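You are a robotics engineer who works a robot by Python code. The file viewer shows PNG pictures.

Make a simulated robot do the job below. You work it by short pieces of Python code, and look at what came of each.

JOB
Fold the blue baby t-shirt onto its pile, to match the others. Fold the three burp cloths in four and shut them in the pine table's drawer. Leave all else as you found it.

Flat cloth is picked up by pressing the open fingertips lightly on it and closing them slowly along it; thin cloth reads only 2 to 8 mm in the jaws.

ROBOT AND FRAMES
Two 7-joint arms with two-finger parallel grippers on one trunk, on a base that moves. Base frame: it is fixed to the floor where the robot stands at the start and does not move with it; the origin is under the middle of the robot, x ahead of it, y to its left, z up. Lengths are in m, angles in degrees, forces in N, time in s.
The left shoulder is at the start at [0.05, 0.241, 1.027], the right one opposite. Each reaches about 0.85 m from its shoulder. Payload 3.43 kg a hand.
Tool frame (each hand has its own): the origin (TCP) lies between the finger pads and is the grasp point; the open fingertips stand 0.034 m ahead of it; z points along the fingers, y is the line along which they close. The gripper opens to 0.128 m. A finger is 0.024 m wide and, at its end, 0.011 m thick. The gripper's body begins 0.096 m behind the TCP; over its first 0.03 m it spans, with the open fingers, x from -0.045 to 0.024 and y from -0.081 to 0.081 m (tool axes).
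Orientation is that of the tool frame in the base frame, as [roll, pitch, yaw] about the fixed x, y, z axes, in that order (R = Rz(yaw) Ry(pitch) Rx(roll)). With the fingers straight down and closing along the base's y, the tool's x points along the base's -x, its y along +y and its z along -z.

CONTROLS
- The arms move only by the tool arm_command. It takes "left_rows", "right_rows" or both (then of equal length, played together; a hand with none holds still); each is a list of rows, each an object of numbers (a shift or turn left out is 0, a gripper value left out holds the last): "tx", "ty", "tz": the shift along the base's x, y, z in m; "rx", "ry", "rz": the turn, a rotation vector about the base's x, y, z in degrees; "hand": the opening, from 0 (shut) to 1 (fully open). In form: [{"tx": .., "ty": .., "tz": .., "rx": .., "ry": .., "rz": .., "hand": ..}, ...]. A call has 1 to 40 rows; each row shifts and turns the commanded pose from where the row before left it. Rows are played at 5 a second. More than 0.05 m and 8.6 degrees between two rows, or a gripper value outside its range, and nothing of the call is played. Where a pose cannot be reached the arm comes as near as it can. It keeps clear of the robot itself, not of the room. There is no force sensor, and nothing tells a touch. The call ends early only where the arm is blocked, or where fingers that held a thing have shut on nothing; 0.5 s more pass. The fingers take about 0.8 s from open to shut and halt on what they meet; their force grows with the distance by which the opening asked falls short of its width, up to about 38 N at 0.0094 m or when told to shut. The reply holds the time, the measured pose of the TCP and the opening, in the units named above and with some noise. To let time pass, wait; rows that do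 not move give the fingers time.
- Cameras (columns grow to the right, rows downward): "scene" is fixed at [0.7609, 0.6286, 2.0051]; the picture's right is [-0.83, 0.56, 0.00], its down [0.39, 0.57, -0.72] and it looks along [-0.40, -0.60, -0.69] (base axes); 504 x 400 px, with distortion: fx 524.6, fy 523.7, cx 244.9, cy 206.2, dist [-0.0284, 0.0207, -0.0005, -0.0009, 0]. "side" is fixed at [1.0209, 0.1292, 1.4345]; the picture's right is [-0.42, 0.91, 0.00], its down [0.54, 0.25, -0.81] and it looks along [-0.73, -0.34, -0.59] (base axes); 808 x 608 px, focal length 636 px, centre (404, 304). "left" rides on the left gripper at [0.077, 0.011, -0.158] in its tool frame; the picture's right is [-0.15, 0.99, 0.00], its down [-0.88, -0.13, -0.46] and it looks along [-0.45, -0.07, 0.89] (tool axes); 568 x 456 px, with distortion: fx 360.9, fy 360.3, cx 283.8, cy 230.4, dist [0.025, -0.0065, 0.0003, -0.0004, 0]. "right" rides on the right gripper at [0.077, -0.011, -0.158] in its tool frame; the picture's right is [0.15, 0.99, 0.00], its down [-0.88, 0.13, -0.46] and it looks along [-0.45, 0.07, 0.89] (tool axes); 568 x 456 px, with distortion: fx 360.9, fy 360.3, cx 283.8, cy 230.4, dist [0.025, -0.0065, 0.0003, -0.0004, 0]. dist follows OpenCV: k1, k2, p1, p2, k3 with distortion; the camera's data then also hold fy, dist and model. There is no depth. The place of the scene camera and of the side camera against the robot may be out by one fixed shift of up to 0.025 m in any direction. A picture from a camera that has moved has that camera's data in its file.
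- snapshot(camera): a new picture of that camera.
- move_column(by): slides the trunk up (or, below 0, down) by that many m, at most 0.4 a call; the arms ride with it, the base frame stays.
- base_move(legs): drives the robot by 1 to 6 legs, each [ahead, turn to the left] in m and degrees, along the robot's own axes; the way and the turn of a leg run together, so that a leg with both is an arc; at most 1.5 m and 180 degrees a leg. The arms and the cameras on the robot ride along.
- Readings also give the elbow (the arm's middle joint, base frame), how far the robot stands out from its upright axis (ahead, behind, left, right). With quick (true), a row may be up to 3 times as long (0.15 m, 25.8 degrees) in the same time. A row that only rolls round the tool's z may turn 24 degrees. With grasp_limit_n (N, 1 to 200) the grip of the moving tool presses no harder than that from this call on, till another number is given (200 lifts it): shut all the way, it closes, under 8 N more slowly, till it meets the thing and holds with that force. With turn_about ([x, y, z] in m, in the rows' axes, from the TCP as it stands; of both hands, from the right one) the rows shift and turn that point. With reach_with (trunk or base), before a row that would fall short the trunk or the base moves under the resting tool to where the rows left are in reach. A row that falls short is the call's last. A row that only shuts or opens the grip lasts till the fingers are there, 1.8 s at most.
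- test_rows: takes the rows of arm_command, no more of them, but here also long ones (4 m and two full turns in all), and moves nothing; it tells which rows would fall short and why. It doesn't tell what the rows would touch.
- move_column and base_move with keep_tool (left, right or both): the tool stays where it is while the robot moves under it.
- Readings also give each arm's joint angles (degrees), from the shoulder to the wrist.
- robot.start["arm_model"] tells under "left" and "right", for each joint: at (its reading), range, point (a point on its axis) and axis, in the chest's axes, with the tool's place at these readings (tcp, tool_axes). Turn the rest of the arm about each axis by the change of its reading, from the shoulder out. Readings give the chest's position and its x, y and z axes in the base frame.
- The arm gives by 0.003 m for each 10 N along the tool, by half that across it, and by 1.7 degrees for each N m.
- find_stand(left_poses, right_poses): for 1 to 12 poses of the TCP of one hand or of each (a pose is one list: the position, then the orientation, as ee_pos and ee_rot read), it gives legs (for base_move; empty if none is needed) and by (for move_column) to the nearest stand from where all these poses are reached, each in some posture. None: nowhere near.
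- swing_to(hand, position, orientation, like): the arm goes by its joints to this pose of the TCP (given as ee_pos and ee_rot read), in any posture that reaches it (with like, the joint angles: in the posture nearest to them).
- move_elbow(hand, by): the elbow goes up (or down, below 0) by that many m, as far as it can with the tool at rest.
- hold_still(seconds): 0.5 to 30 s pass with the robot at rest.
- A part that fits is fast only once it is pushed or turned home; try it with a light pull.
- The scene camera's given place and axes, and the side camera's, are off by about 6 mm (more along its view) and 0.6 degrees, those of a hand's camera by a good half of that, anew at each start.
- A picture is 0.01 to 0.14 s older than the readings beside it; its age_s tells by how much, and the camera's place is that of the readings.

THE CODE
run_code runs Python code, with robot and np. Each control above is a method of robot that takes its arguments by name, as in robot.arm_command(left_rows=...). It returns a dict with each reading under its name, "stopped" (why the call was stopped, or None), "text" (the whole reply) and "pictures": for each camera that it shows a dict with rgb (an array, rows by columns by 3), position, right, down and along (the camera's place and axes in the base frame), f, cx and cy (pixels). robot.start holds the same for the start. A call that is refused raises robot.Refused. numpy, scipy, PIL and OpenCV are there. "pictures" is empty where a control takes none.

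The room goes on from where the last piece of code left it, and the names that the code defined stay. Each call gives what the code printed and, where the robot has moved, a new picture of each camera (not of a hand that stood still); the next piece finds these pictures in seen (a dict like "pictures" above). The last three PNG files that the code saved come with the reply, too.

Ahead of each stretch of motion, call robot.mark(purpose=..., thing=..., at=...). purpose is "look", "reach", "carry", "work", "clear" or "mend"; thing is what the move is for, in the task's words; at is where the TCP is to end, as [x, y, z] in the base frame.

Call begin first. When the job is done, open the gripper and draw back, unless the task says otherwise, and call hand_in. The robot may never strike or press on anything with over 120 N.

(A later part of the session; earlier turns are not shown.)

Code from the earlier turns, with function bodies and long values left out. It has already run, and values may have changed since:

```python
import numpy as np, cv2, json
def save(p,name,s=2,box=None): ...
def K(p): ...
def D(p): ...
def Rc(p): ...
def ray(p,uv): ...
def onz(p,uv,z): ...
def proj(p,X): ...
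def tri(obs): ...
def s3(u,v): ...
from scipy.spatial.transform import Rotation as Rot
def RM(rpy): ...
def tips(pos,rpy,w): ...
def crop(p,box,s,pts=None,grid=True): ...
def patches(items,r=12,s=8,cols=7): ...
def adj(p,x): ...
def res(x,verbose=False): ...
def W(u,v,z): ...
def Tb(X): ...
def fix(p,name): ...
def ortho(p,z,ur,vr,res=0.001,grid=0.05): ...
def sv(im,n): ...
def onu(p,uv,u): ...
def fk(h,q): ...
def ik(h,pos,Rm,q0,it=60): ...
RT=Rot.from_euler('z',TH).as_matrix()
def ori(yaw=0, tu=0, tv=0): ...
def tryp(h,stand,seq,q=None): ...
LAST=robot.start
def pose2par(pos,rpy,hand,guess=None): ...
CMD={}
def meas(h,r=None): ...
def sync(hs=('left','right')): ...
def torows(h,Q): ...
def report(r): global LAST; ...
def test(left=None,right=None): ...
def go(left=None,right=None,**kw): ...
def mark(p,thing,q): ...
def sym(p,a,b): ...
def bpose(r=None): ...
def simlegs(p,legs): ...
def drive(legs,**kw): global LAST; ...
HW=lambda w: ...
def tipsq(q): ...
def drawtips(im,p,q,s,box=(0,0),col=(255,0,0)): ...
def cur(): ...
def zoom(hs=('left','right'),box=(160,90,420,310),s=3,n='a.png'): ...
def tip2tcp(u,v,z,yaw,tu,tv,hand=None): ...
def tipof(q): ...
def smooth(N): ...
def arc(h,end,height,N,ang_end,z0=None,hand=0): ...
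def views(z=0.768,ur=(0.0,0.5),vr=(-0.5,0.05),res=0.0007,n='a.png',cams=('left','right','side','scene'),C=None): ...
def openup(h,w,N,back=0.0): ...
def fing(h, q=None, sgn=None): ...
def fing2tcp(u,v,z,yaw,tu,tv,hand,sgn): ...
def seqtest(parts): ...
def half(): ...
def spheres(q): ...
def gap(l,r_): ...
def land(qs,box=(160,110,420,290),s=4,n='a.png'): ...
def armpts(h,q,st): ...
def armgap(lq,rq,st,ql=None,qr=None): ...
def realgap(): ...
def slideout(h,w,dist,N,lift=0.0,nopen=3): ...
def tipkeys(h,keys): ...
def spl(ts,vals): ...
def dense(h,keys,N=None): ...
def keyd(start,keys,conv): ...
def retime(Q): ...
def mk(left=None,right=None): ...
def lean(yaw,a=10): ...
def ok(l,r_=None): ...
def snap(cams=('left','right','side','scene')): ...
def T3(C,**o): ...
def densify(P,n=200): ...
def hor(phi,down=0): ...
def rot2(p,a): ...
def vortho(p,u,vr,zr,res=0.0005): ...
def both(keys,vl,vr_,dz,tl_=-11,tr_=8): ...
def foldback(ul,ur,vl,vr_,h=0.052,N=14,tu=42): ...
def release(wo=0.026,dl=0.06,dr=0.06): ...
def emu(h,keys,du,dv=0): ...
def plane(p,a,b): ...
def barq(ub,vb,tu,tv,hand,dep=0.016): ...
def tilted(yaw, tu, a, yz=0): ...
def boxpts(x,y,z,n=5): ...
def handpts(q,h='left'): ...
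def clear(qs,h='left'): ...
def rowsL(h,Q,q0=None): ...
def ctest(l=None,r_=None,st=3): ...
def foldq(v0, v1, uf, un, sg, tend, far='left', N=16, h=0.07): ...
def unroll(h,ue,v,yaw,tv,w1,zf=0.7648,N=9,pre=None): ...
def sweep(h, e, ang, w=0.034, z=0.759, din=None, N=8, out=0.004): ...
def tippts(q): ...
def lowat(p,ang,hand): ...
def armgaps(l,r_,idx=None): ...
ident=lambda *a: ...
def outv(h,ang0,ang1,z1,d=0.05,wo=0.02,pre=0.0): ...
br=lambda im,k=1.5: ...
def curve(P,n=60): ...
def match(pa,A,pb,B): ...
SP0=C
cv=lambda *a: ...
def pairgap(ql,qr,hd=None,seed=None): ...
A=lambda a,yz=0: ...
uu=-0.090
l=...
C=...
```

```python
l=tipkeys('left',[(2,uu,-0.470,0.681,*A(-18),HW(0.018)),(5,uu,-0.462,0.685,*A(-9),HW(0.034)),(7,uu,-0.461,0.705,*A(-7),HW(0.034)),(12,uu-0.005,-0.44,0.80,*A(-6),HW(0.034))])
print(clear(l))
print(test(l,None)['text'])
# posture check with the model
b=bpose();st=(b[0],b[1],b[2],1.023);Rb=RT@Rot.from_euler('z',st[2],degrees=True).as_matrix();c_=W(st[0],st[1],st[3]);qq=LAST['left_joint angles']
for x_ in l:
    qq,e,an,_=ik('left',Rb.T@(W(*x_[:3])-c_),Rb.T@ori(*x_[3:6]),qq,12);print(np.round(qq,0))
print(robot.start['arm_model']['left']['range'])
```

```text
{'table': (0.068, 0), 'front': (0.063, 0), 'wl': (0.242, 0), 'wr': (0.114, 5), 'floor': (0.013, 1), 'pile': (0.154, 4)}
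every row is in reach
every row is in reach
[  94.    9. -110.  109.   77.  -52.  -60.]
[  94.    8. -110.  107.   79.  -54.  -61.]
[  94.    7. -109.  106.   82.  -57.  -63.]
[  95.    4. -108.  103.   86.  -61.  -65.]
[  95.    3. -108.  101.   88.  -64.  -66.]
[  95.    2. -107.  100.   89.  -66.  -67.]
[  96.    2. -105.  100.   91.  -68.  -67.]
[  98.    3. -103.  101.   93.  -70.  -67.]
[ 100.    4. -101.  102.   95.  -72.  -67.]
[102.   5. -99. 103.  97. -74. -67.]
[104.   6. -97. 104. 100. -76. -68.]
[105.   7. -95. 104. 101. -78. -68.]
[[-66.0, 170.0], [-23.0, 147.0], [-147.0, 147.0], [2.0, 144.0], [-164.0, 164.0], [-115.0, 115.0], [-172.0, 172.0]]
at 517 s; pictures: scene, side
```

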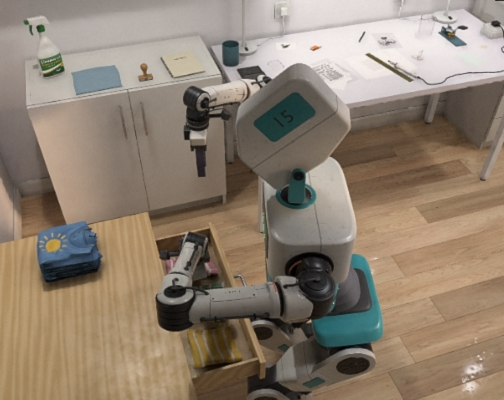

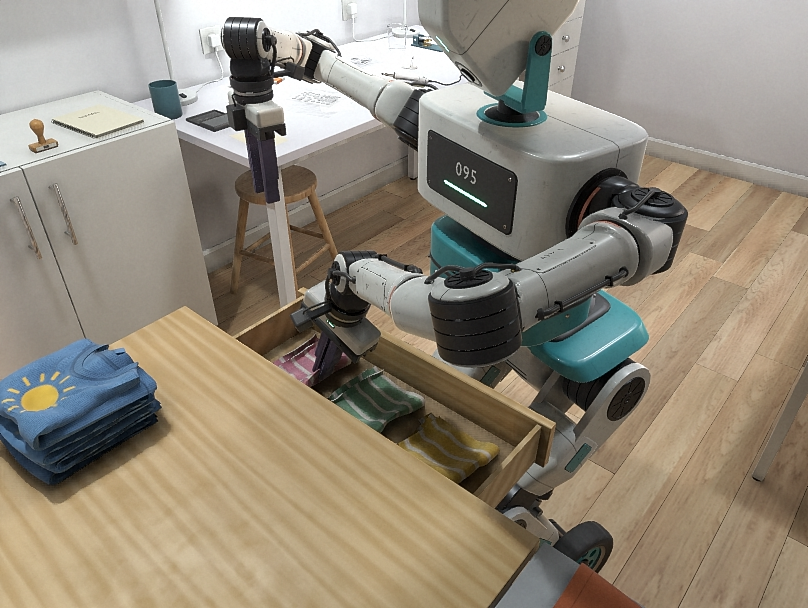

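```python
mark('clear','pink burp cloth',l[-1]);go(l,None)
C=snap();sv(br(crop(C['side'],(230,280,520,510),3),1.35),'a.png');views(0.668,(-0.22,0.02),(-0.64,-0.30),0.0005,'b.png',('left','right'),C=C)
```

```text
t 519.4 stopped None
left uvz [-0.095  -0.4355  0.8336] ang [180.    0.   -6.2] w 0.0345 d [ 0.   1.  -0.2] q [106.9, 7.2, -98.3, 104.9, 102.6, -74.3, -68.8]
right uvz [-0.1898 -0.6994  0.9437] ang [-15.9   0.1  -0. ] w 0.0394 d [ 0.2  0.6 -0.3] q [129.9, 76.8, -102.1, 122.1, -67.7, 107.6, -131.8]
base [-0.409  -0.2815] -15.6 chest z 1.0272
at 519 s; pictures: scene, left, side, a.png, b.png
```

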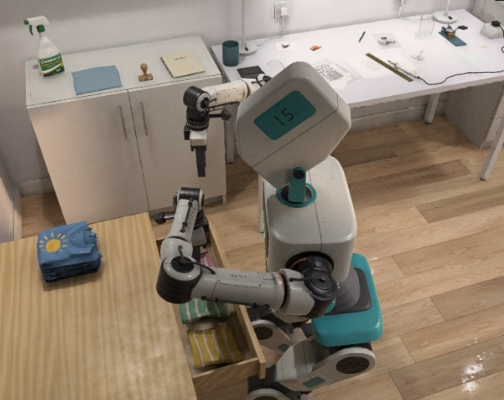

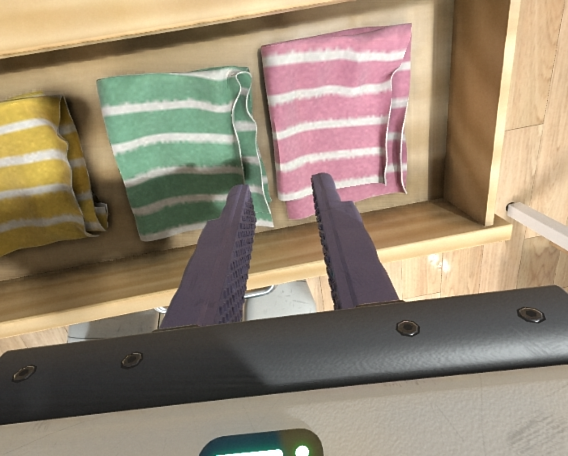

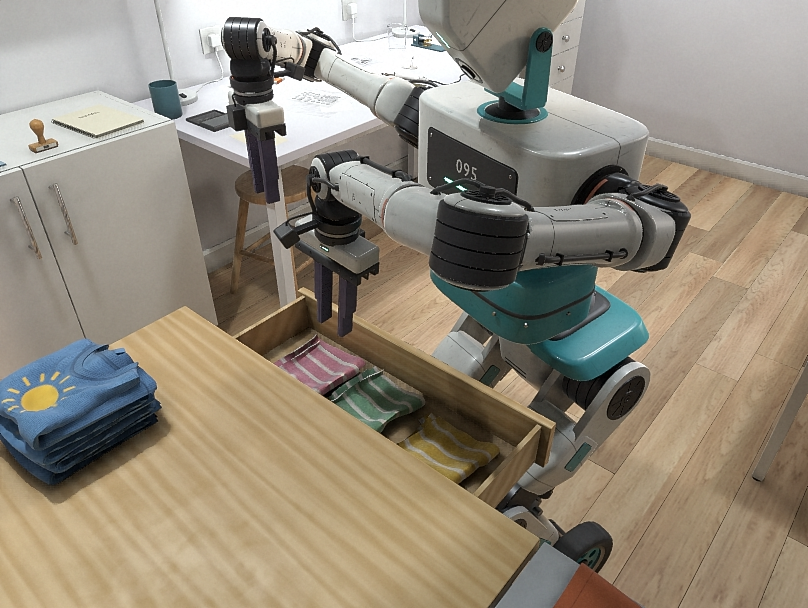

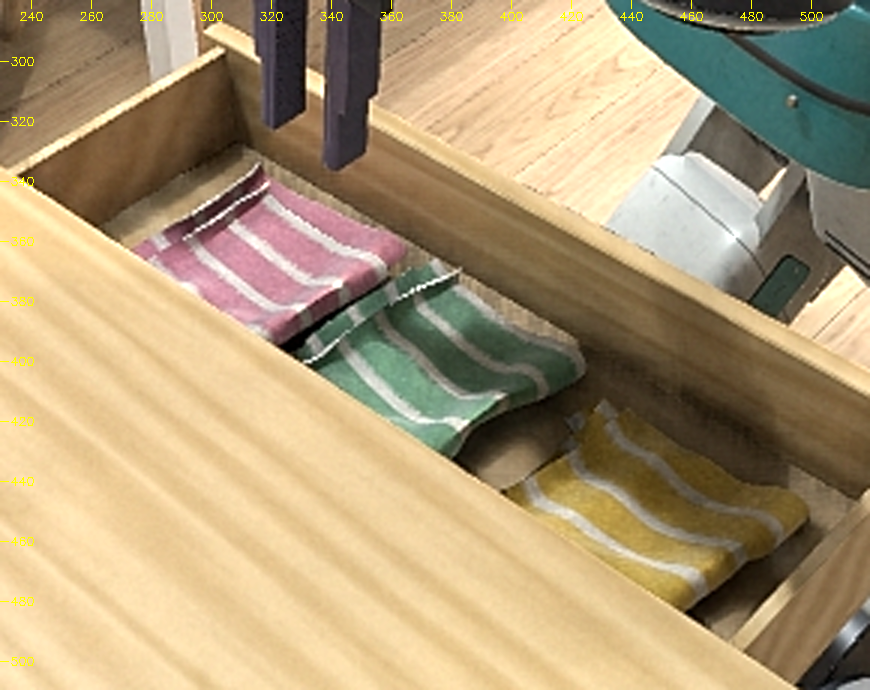

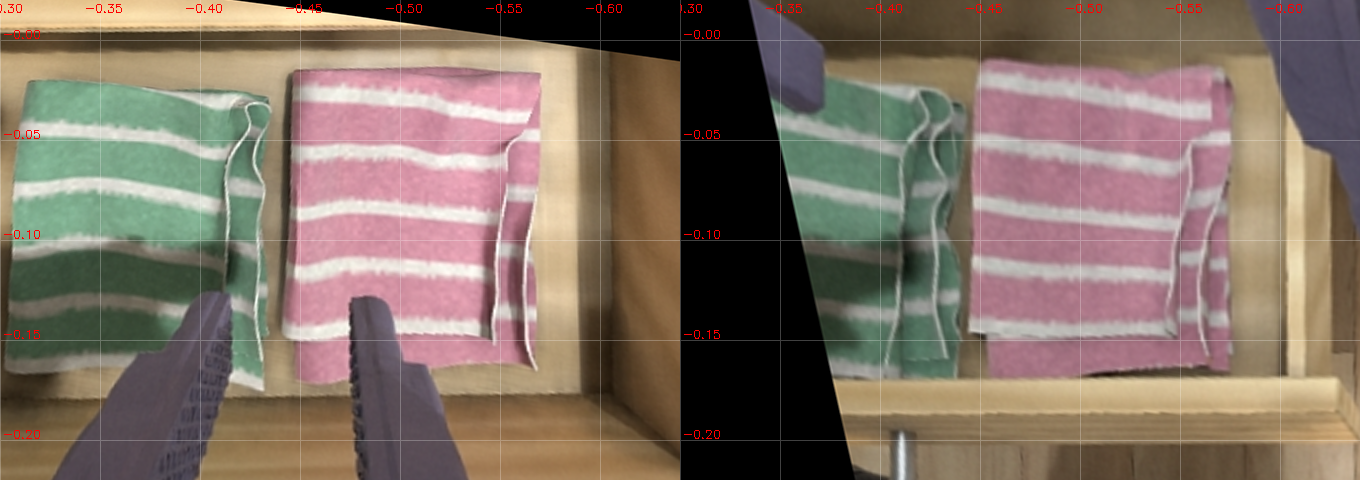

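```python
DF=C
sv(np.vstack([ortho(C['left'],0.668,(-0.20,0.02),(-0.62,-0.10),0.0005),br(ortho(C['side'],0.668,(-0.20,0.02),(-0.62,-0.10),0.0005),1.2)]),'a.png')
sv(np.hstack([ortho(SP0['left'],0.668,(-0.20,0.02),(-0.33,-0.10),0.0004),ortho(SP0['right'],0.668,(-0.20,0.02),(-0.33,-0.10),0.0004)]),'b.png')
sv(br(crop(C['side'],(0,320,180,500),5),1.2),'c.png')
```

```text
at 519 s; pictures: a.png, b.png, c.png
```

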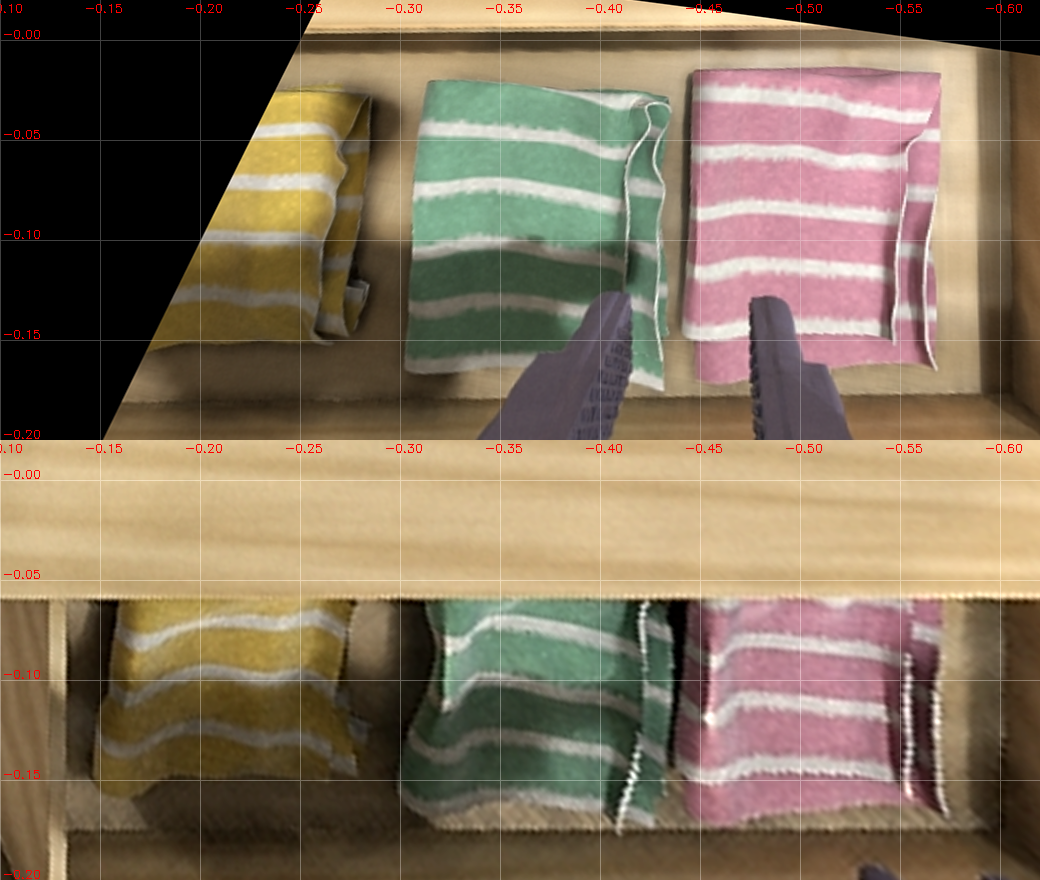

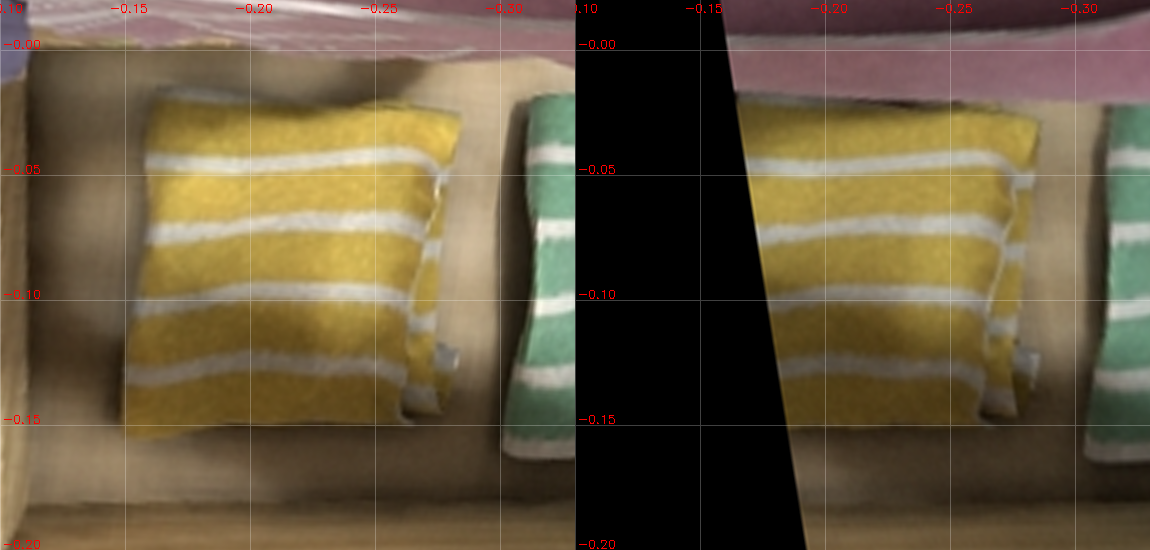

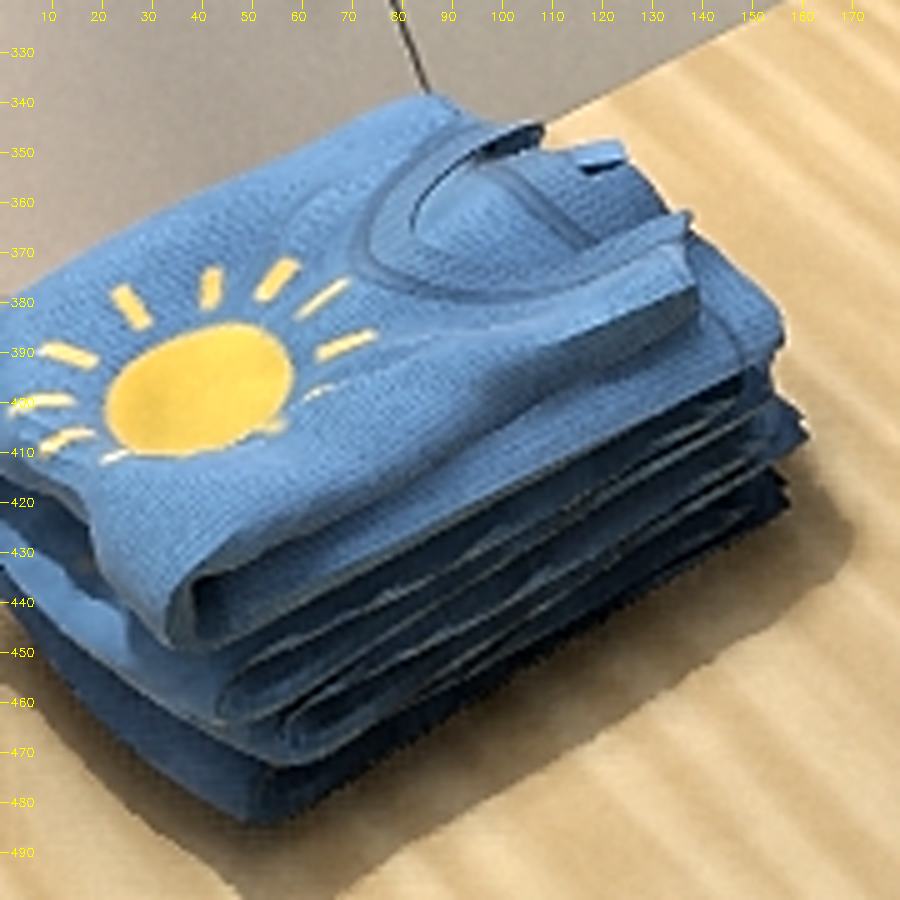

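```python
b=simlegs(bpose(),[[-0.17,0]]);print(b)
st=(b[0],b[1],b[2],1.027);Rb=RT@Rot.from_euler('z',st[2],degrees=True).as_matrix();c_=W(st[0],st[1],st[3]);qq=LAST['left_joint angles']
for k in((-0.259,-0.394,0.80,0,-6),(-0.268,-0.37,0.74,0,-4),(-0.268,-0.36,0.672,0,-3),(-0.2,-0.36,0.672,2,-3),(-0.12,-0.36,0.672,5,-3),(-0.04,-0.36,0.672,8,-3),(-0.10,-0.34,0.70,5,-3),(-0.2,-0.2,0.85,0,0)):
    x_=tip2tcp(*k[:3],*tilted(180,k[3],k[4]),0)
    qq,e,an,_=ik('left',Rb.T@(W(*x_[:3])-c_),Rb.T@ori(*x_[3:6]),qq,25);P=armpts('left',qq,st);print(k,np.round(qq,0),round(e,4),'elbow',P[3].round(2),'wrist',P[5].round(2))
# the bar now
sv(br(crop(C['scene'],(200,220,290,390),6),1.3),'a.png')
```

```text
[ -0.5727  -0.2358 -15.58  ]
(-0.259, -0.394, 0.8, 0, -6) [106.   7. -97. 105. 102. -76. -68.] 0.0 elbow [-0.17 -0.08  1.11] wrist [-0.26 -0.37  1.07]
(-0.268, -0.37, 0.74, 0, -4) [ 100.    8. -102.  109.   94.  -73.  -64.] 0.0 elbow [-0.16 -0.08  1.08] wrist [-0.27 -0.35  1.01]
(-0.268, -0.36, 0.672, 0, -3) [  92.    7. -107.  108.   85.  -70.  -63.] 0.0 elbow [-0.16 -0.08  1.03] wrist [-0.27 -0.35  0.94]
(-0.2, -0.36, 0.672, 2, -3) [  90.   11. -106.  100.   84.  -72.  -74.] 0.0 elbow [-0.15 -0.06  1.02] wrist [-0.21 -0.35  0.94]
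(-0.12, -0.36, 0.672, 5, -3) [  89.   12. -104.   89.   84.  -73.  -86.] 0.0 elbow [-0.15 -0.05  1.01] wrist [-0.14 -0.35  0.94]
(-0.04, -0.36, 0.672, 8, -3) [  86.   11. -101.   74.   82.  -73.  -99.] 0.0 elbow [-0.15 -0.06  1.  ] wrist [-0.08 -0.35  0.94]
(-0.1, -0.34, 0.7, 5, -3) [ 89.  17. -99.  90.  84. -78. -90.] 0.0 elbow [-0.15 -0.03  1.02] wrist [-0.12 -0.33  0.97]
(-0.2, -0.2, 0.85, 0, 0) [106.  41. -89. 122. 107. -93. -83.] 0.0 elbow [-0.18  0.1   1.1 ] wrist [-0.2  -0.2   1.12]
at 519 s; pictures: a.png
```

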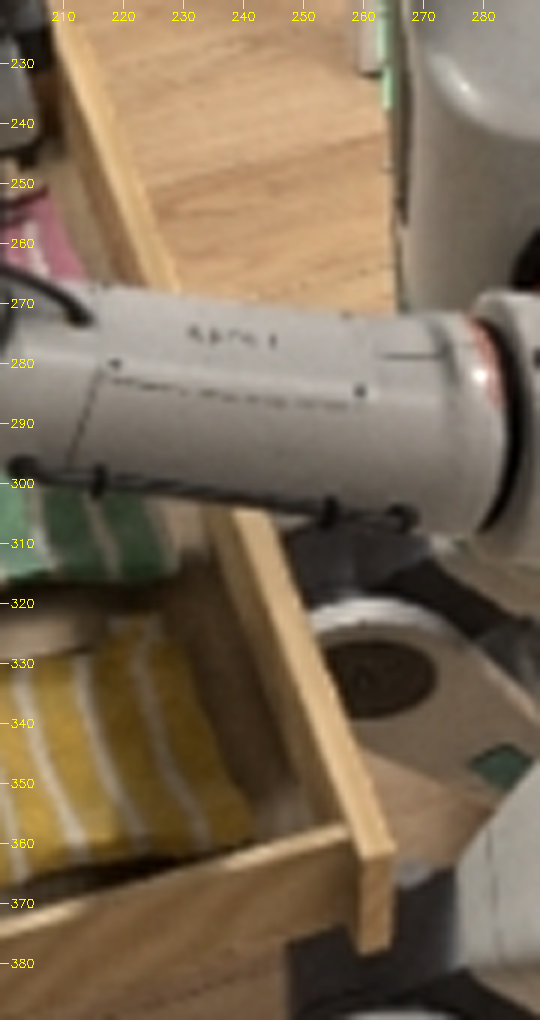

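```python
robot.mark(purpose='reach',thing="pine table's drawer",at=[float(a) for a in W(-0.262,-0.36,0.706)])
drive([[-0.175,0]])
C=snap();views(0.689,(-0.32,-0.10),(-0.50,-0.22),0.0005,'b.png',('left','scene'),C=C);print(tipof(CMD['left']))
```

```text
t 521.1 stopped None
left uvz [-0.264  -0.3887  0.8338] ang [180.    0.   -6.1] w 0.0345 d [0. 0. 0.] q [106.9, 7.1, -98.2, 104.8, 102.7, -74.4, -68.8]
right uvz [-0.3589 -0.6524  0.9439] ang [-15.9   0.1  -0. ] w 0.0394 d [0. 0. 0.] q [129.9, 76.8, -102.1, 122.1, -67.7, 107.6, -131.8]
base [-0.5813 -0.2366] -15.6 chest z 1.0273
[-0.264  -0.3923  0.8   ]
at 521 s; pictures: scene, right, left, side, b.png
```

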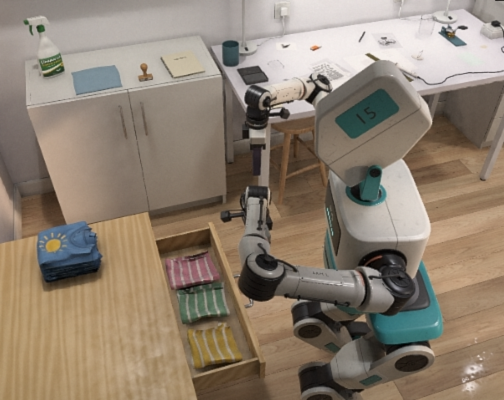

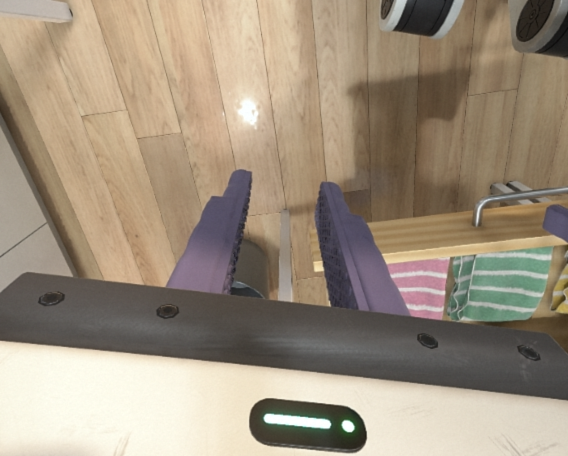

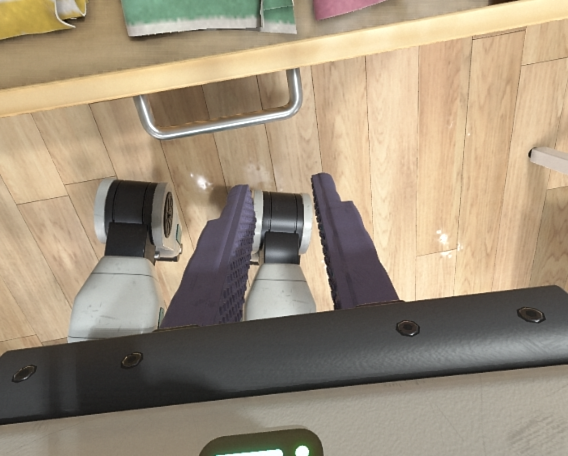

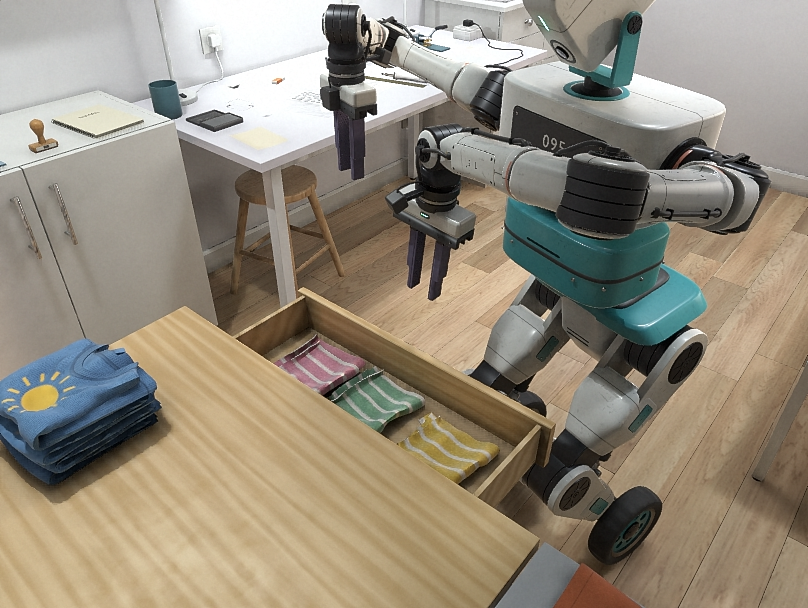

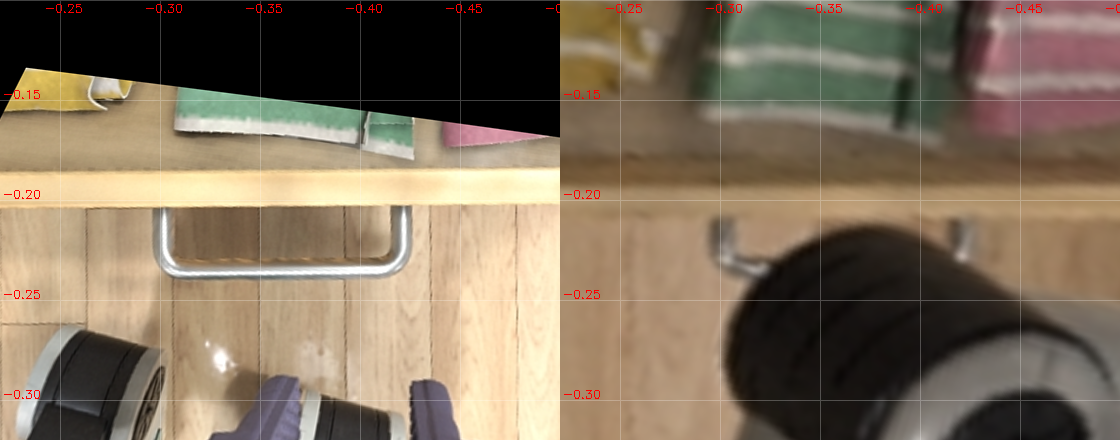

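```python
A0=tilted(180,0,-2);wv=HW(0.034)
l1=tipkeys('left',[(4,-0.268,-0.372,0.735,*tilted(180,0,-4),wv),(8,-0.262,-0.36,0.676,*A0,wv),(11,-0.246,-0.36,0.669,*A0,wv),(15,-0.213,-0.36,0.669,*A0,wv),(21,-0.135,-0.36,0.669,*A0,wv),(27,-0.068,-0.36,0.669,*A0,wv),(32,-0.047,-0.36,0.669,*A0,wv)])
print(np.array([tipof(a) for a in l1])[:,[0,2]].round(3).T)
print(clear(l1)['table'],armgaps(l1,None))
if ok(l1,None):
    mark('work',"pine table's drawer",l1[-1]);go(l1,None)
    C=snap();views(0.689,(-0.12,0.04),(-0.50,-0.22),0.0005,'b.png',('left','right'),C=C)
```

```text
[[-0.265 -0.266 -0.267 -0.268 -0.268 -0.266 -0.264 -0.262 -0.258 -0.252 -0.246 -0.239 -0.231 -0.223 -0.213 -0.202 -0.189 -0.176 -0.161 -0.148 -0.135
  -0.123 -0.11  -0.097 -0.085 -0.075 -0.068 -0.062 -0.057 -0.053 -0.049 -0.047]
 [ 0.787  0.77   0.752  0.735  0.718  0.7    0.685  0.676  0.672  0.67   0.669  0.669  0.669  0.669  0.669  0.669  0.669  0.669  0.669  0.669  0.669
   0.669  0.669  0.669  0.669  0.669  0.669  0.669  0.669  0.669  0.669  0.669]]
(0.033, 31) [0.161 0.185 0.199 0.207 0.217 0.234 0.258 0.28  0.303 0.316 0.323 0.323]
every row is in reach
t 527.8 stopped None
left uvz [-0.049  -0.358   0.7024] ang [180.1  -0.3  -2.1] w 0.0348 d [-2.   0.8 -0.6] q [88.9, 6.6, -107.3, 61.7, 98.5, -72.3, -110.4]
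right uvz [-0.3595 -0.6523  0.9437] ang [-15.9   0.1  -0. ] w 0.0394 d [-0.5  0.1 -0.2] q [129.7, 76.9, -102.3, 122.3, -68.0, 107.3, -131.9]
base [-0.5819 -0.2365] -15.6 chest z 1.0295
at 528 s; pictures: scene, left, side, b.png
```

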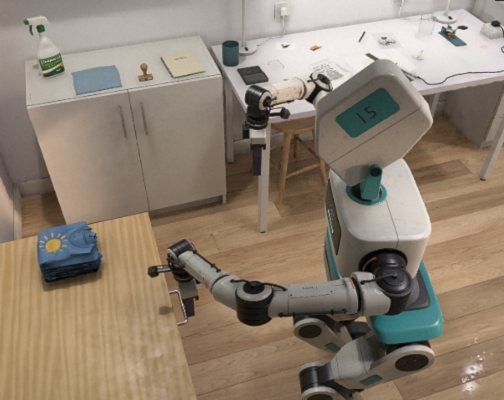

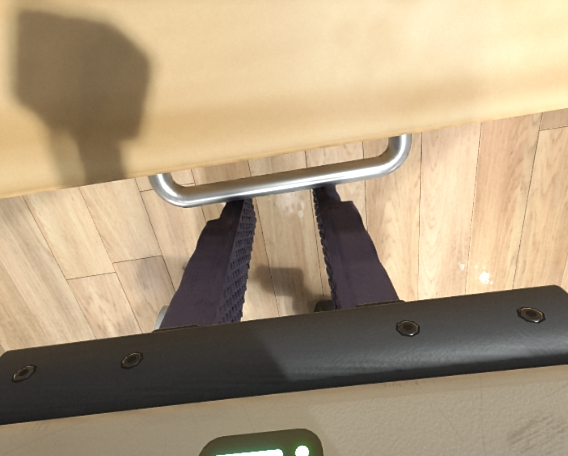

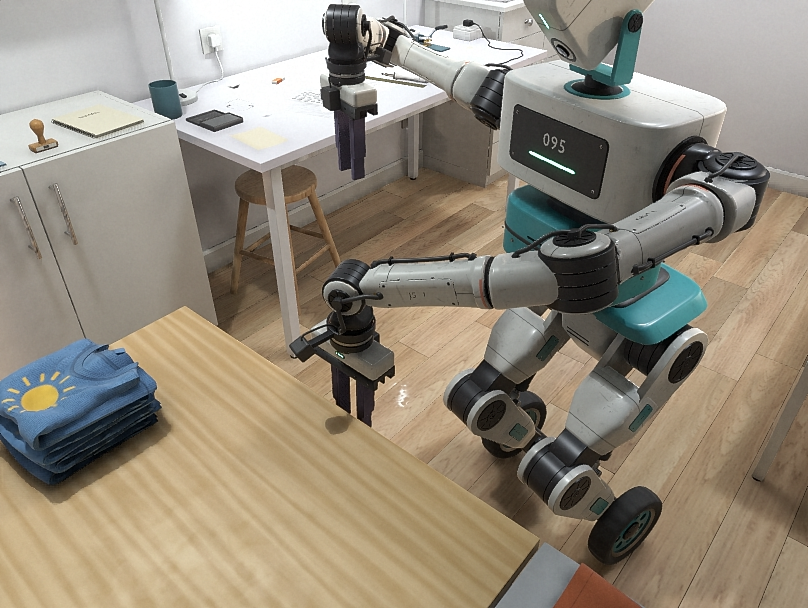

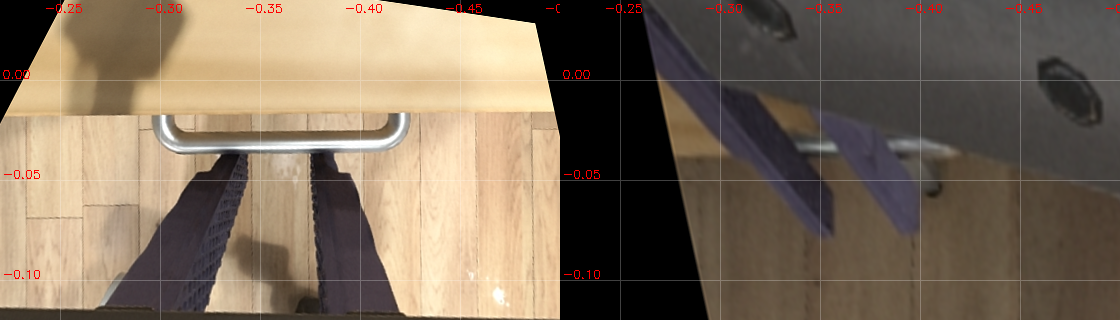

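```python
l=tipkeys('left',[(4,-0.0385,-0.36,0.669,*A0,wv)]);go(l,None)
print(tipof(meas('left')))
C=snap();views(0.689,(-0.08,0.02),(-0.46,-0.26),0.00025,'b.png',('left',),C=C)
```

```text
t 528.8 stopped None
left uvz [-0.0443 -0.3582  0.7023] ang [180.2  -0.6  -2. ] w 0.035 d [-5.8  0.6 -0.7] q [88.4, 5.9, -106.9, 59.3, 98.9, -73.0, -112.0]
right uvz [-0.3599 -0.6521  0.944 ] ang [-15.9   0.1  -0. ] w 0.0394 d [-1.   0.2  0.1] q [129.7, 76.9, -102.3, 122.3, -68.0, 107.3, -131.9]
base [-0.5827 -0.2355] -15.3 chest z 1.0295
[-0.0446 -0.3594  0.6683]
at 529 s; pictures: scene, left, side, b.png
```

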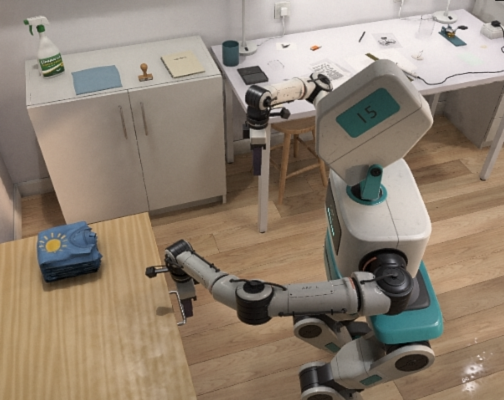

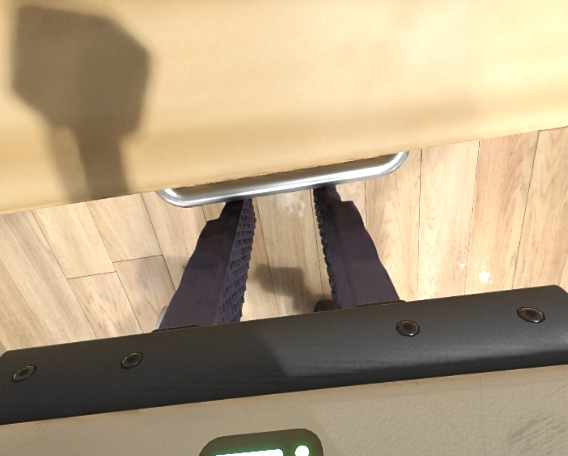

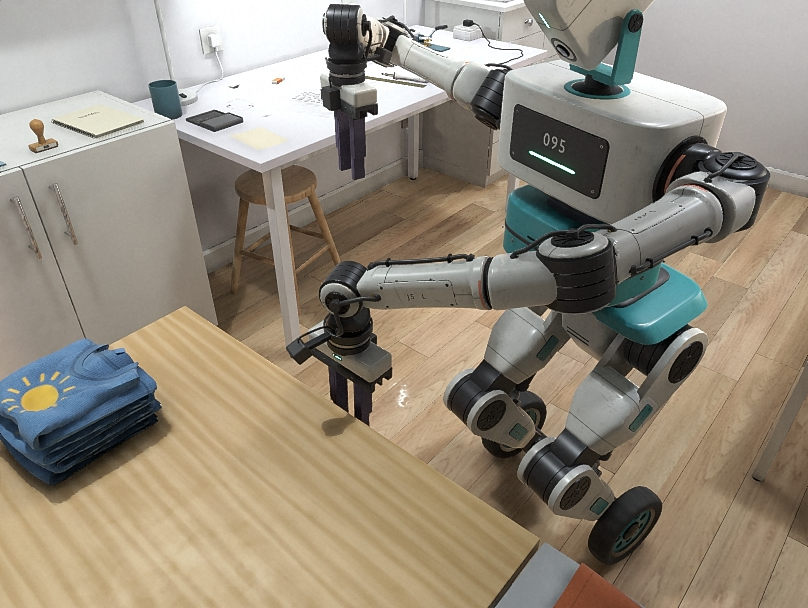

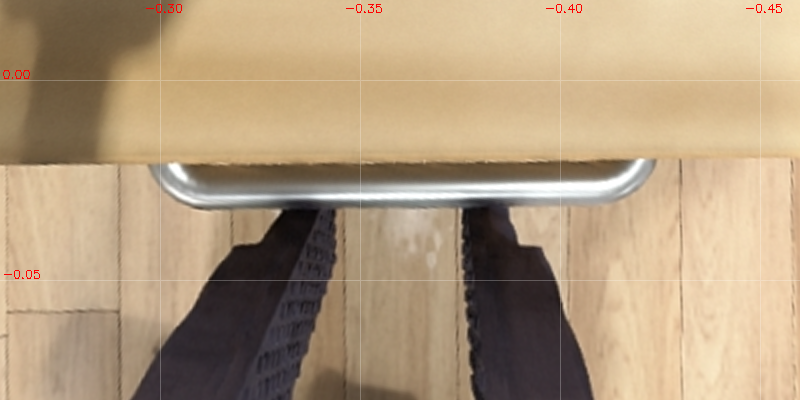

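```python
l=tipkeys('left',[(3,-0.075,-0.358,0.672,*A0,HW(0.04)),(7,-0.14,-0.325,0.74,*tilted(180,0,-1),0.7),(13,-0.20,-0.22,0.86,*tilted(176,0,0),1.0)])
q=CMD['right'].copy();r_=np.array([np.r_[q[:6],q[6]+(1-q[6])*min(1,k/8)] for k in range(1,14)])
print(clear(l)['table'],armgaps(l,r_))
if ok(l,r_):
    mark('clear',"pine table's drawer",l[-1]);go(l,r_)
    C=snap()
    s0=robot.start['pictures']
    sv(np.hstack([cv2.resize(s0['scene']['rgb'],None,fx=1.5,fy=1.5),cv2.resize(C['scene']['rgb'],None,fx=1.5,fy=1.5)]),'a.png')
    sv(np.hstack([s0['side']['rgb'],C['side']['rgb']]),'b.png')
```

```text
(0.034, 0) [0.313 0.266 0.24  0.272 0.291]
every row is in reach
t 532.4 stopped None
left uvz [-0.1995 -0.22    0.8939] ang [176.1   0.1  -0.3] w 0.1276 d [ 0.5  0.  -0.1] q [117.3, 36.4, -100.2, 117.3, 112.2, -85.6, -90.2]
right uvz [-0.3589 -0.6524  0.9436] ang [-15.9   0.1   0.1] w 0.1278 d [ 0.   0.  -0.3] q [129.7, 76.8, -102.1, 122.0, -67.7, 107.5, -132.0]
base [-0.5825 -0.2355] -15.3 chest z 1.0274
at 532 s; pictures: scene, right, left, side, a.png, b.png
```

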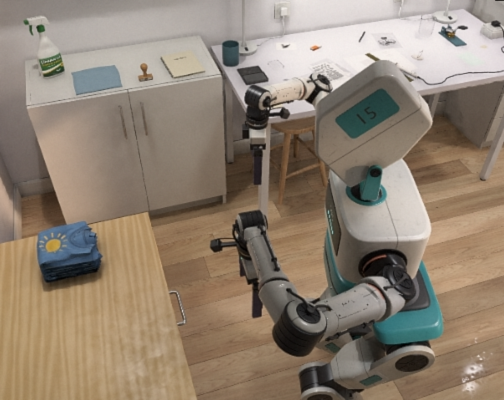

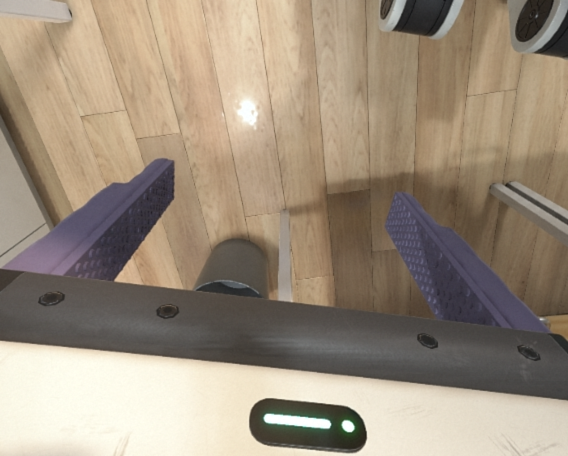

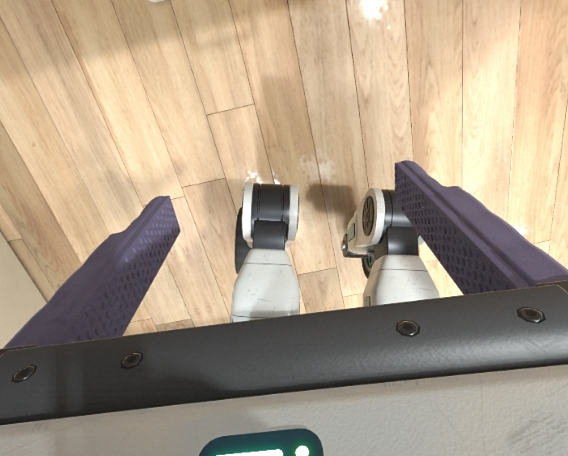

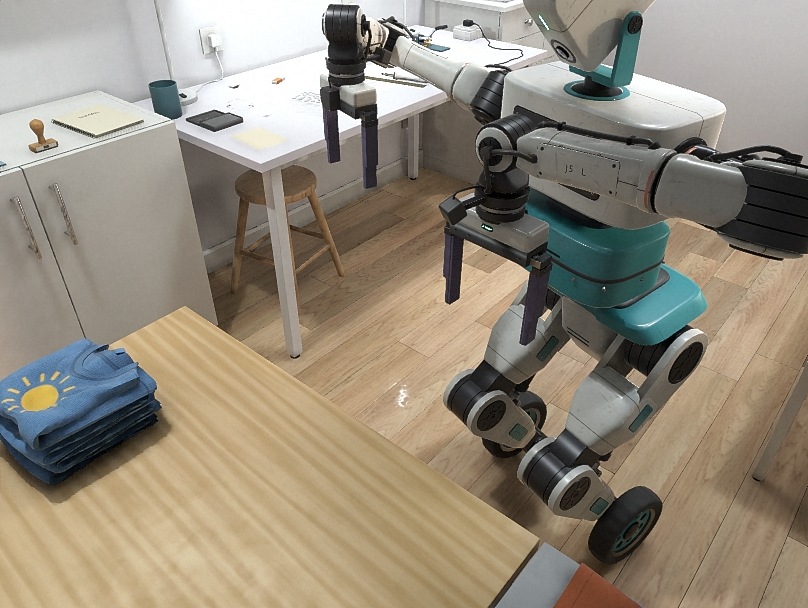

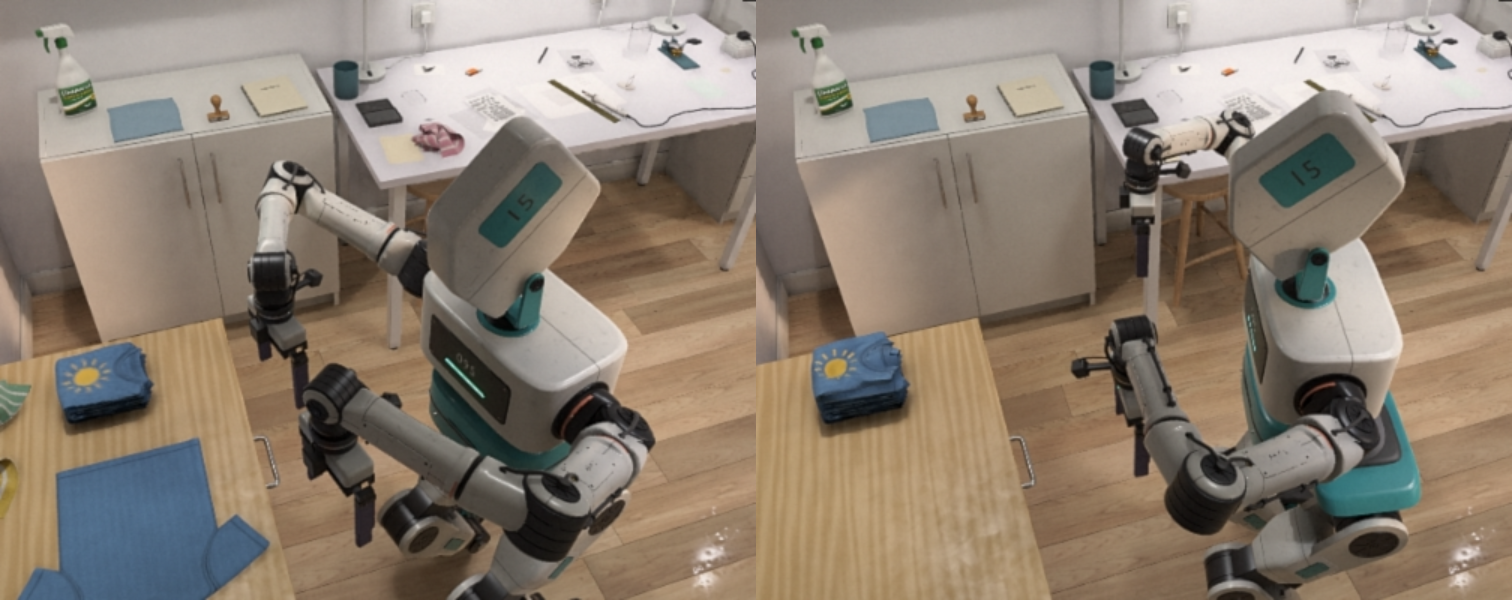

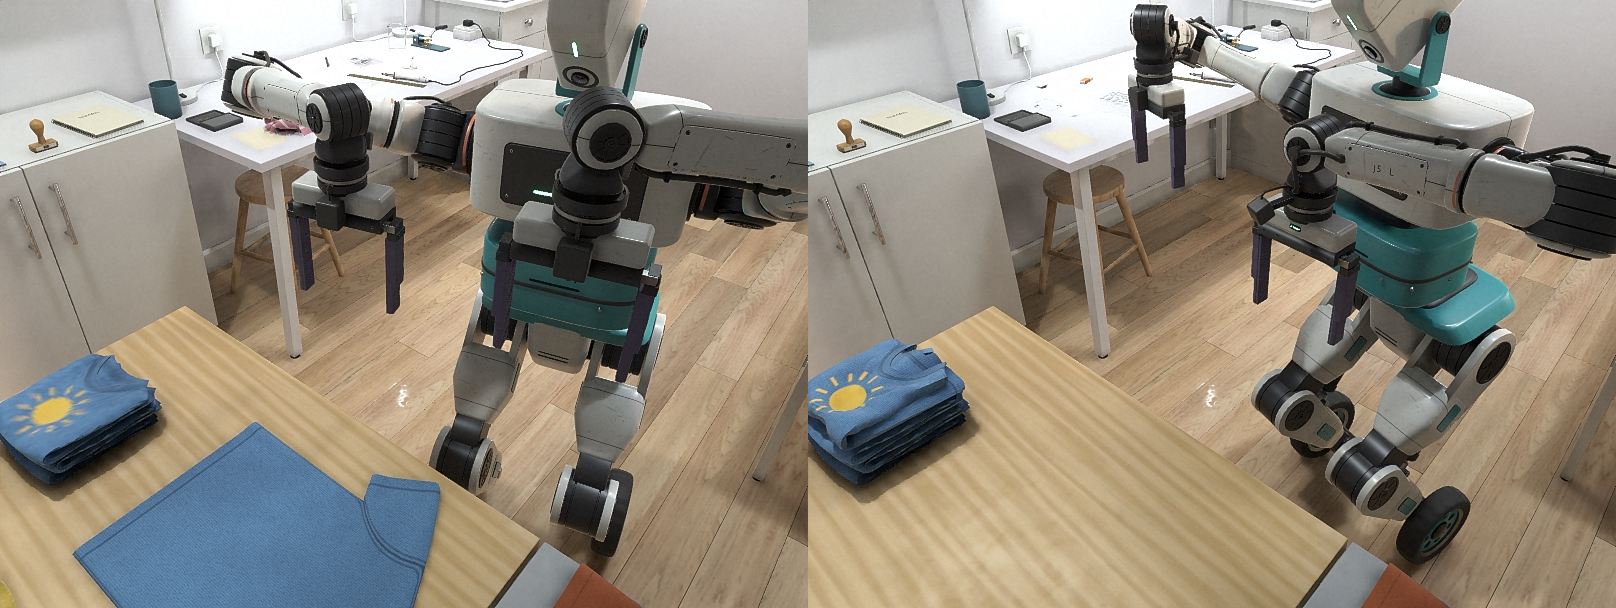

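```python
sv(np.hstack([br(crop(p,(155,275,205,335),10),1.2) for p in(s0['scene'],C['scene'])]),'a.png')
sv(np.hstack([br(crop(p,(25,210,115,295),7),1.2) for p in(s0['scene'],C['scene'])]),'b.png')
```

```text
at 532 s; pictures: a.png, b.png
```

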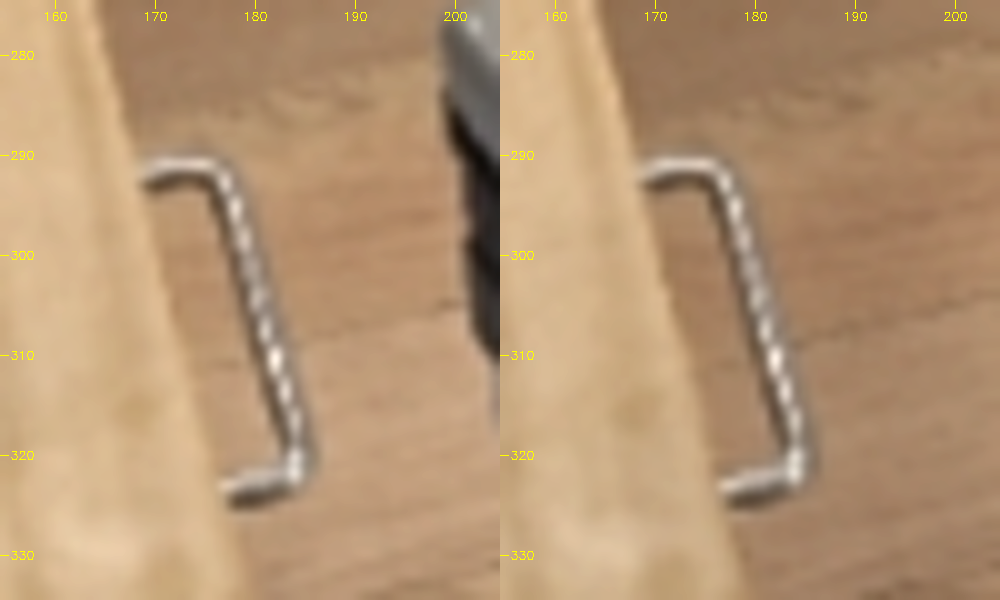

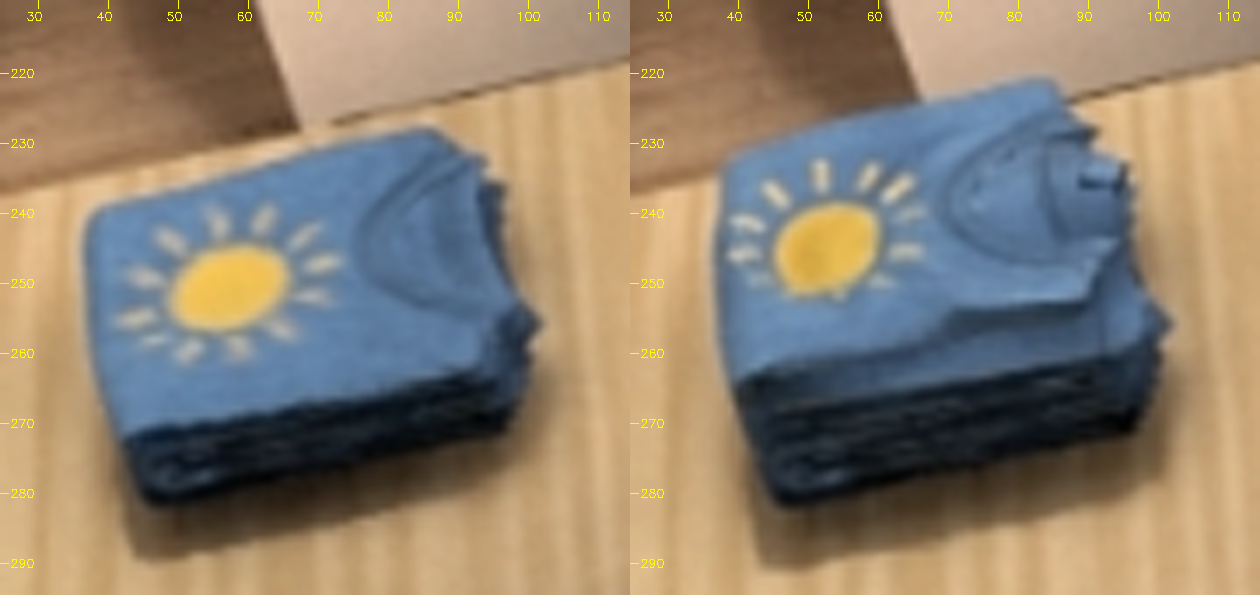

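Request:
hand_in()

```text
Handed in.
```

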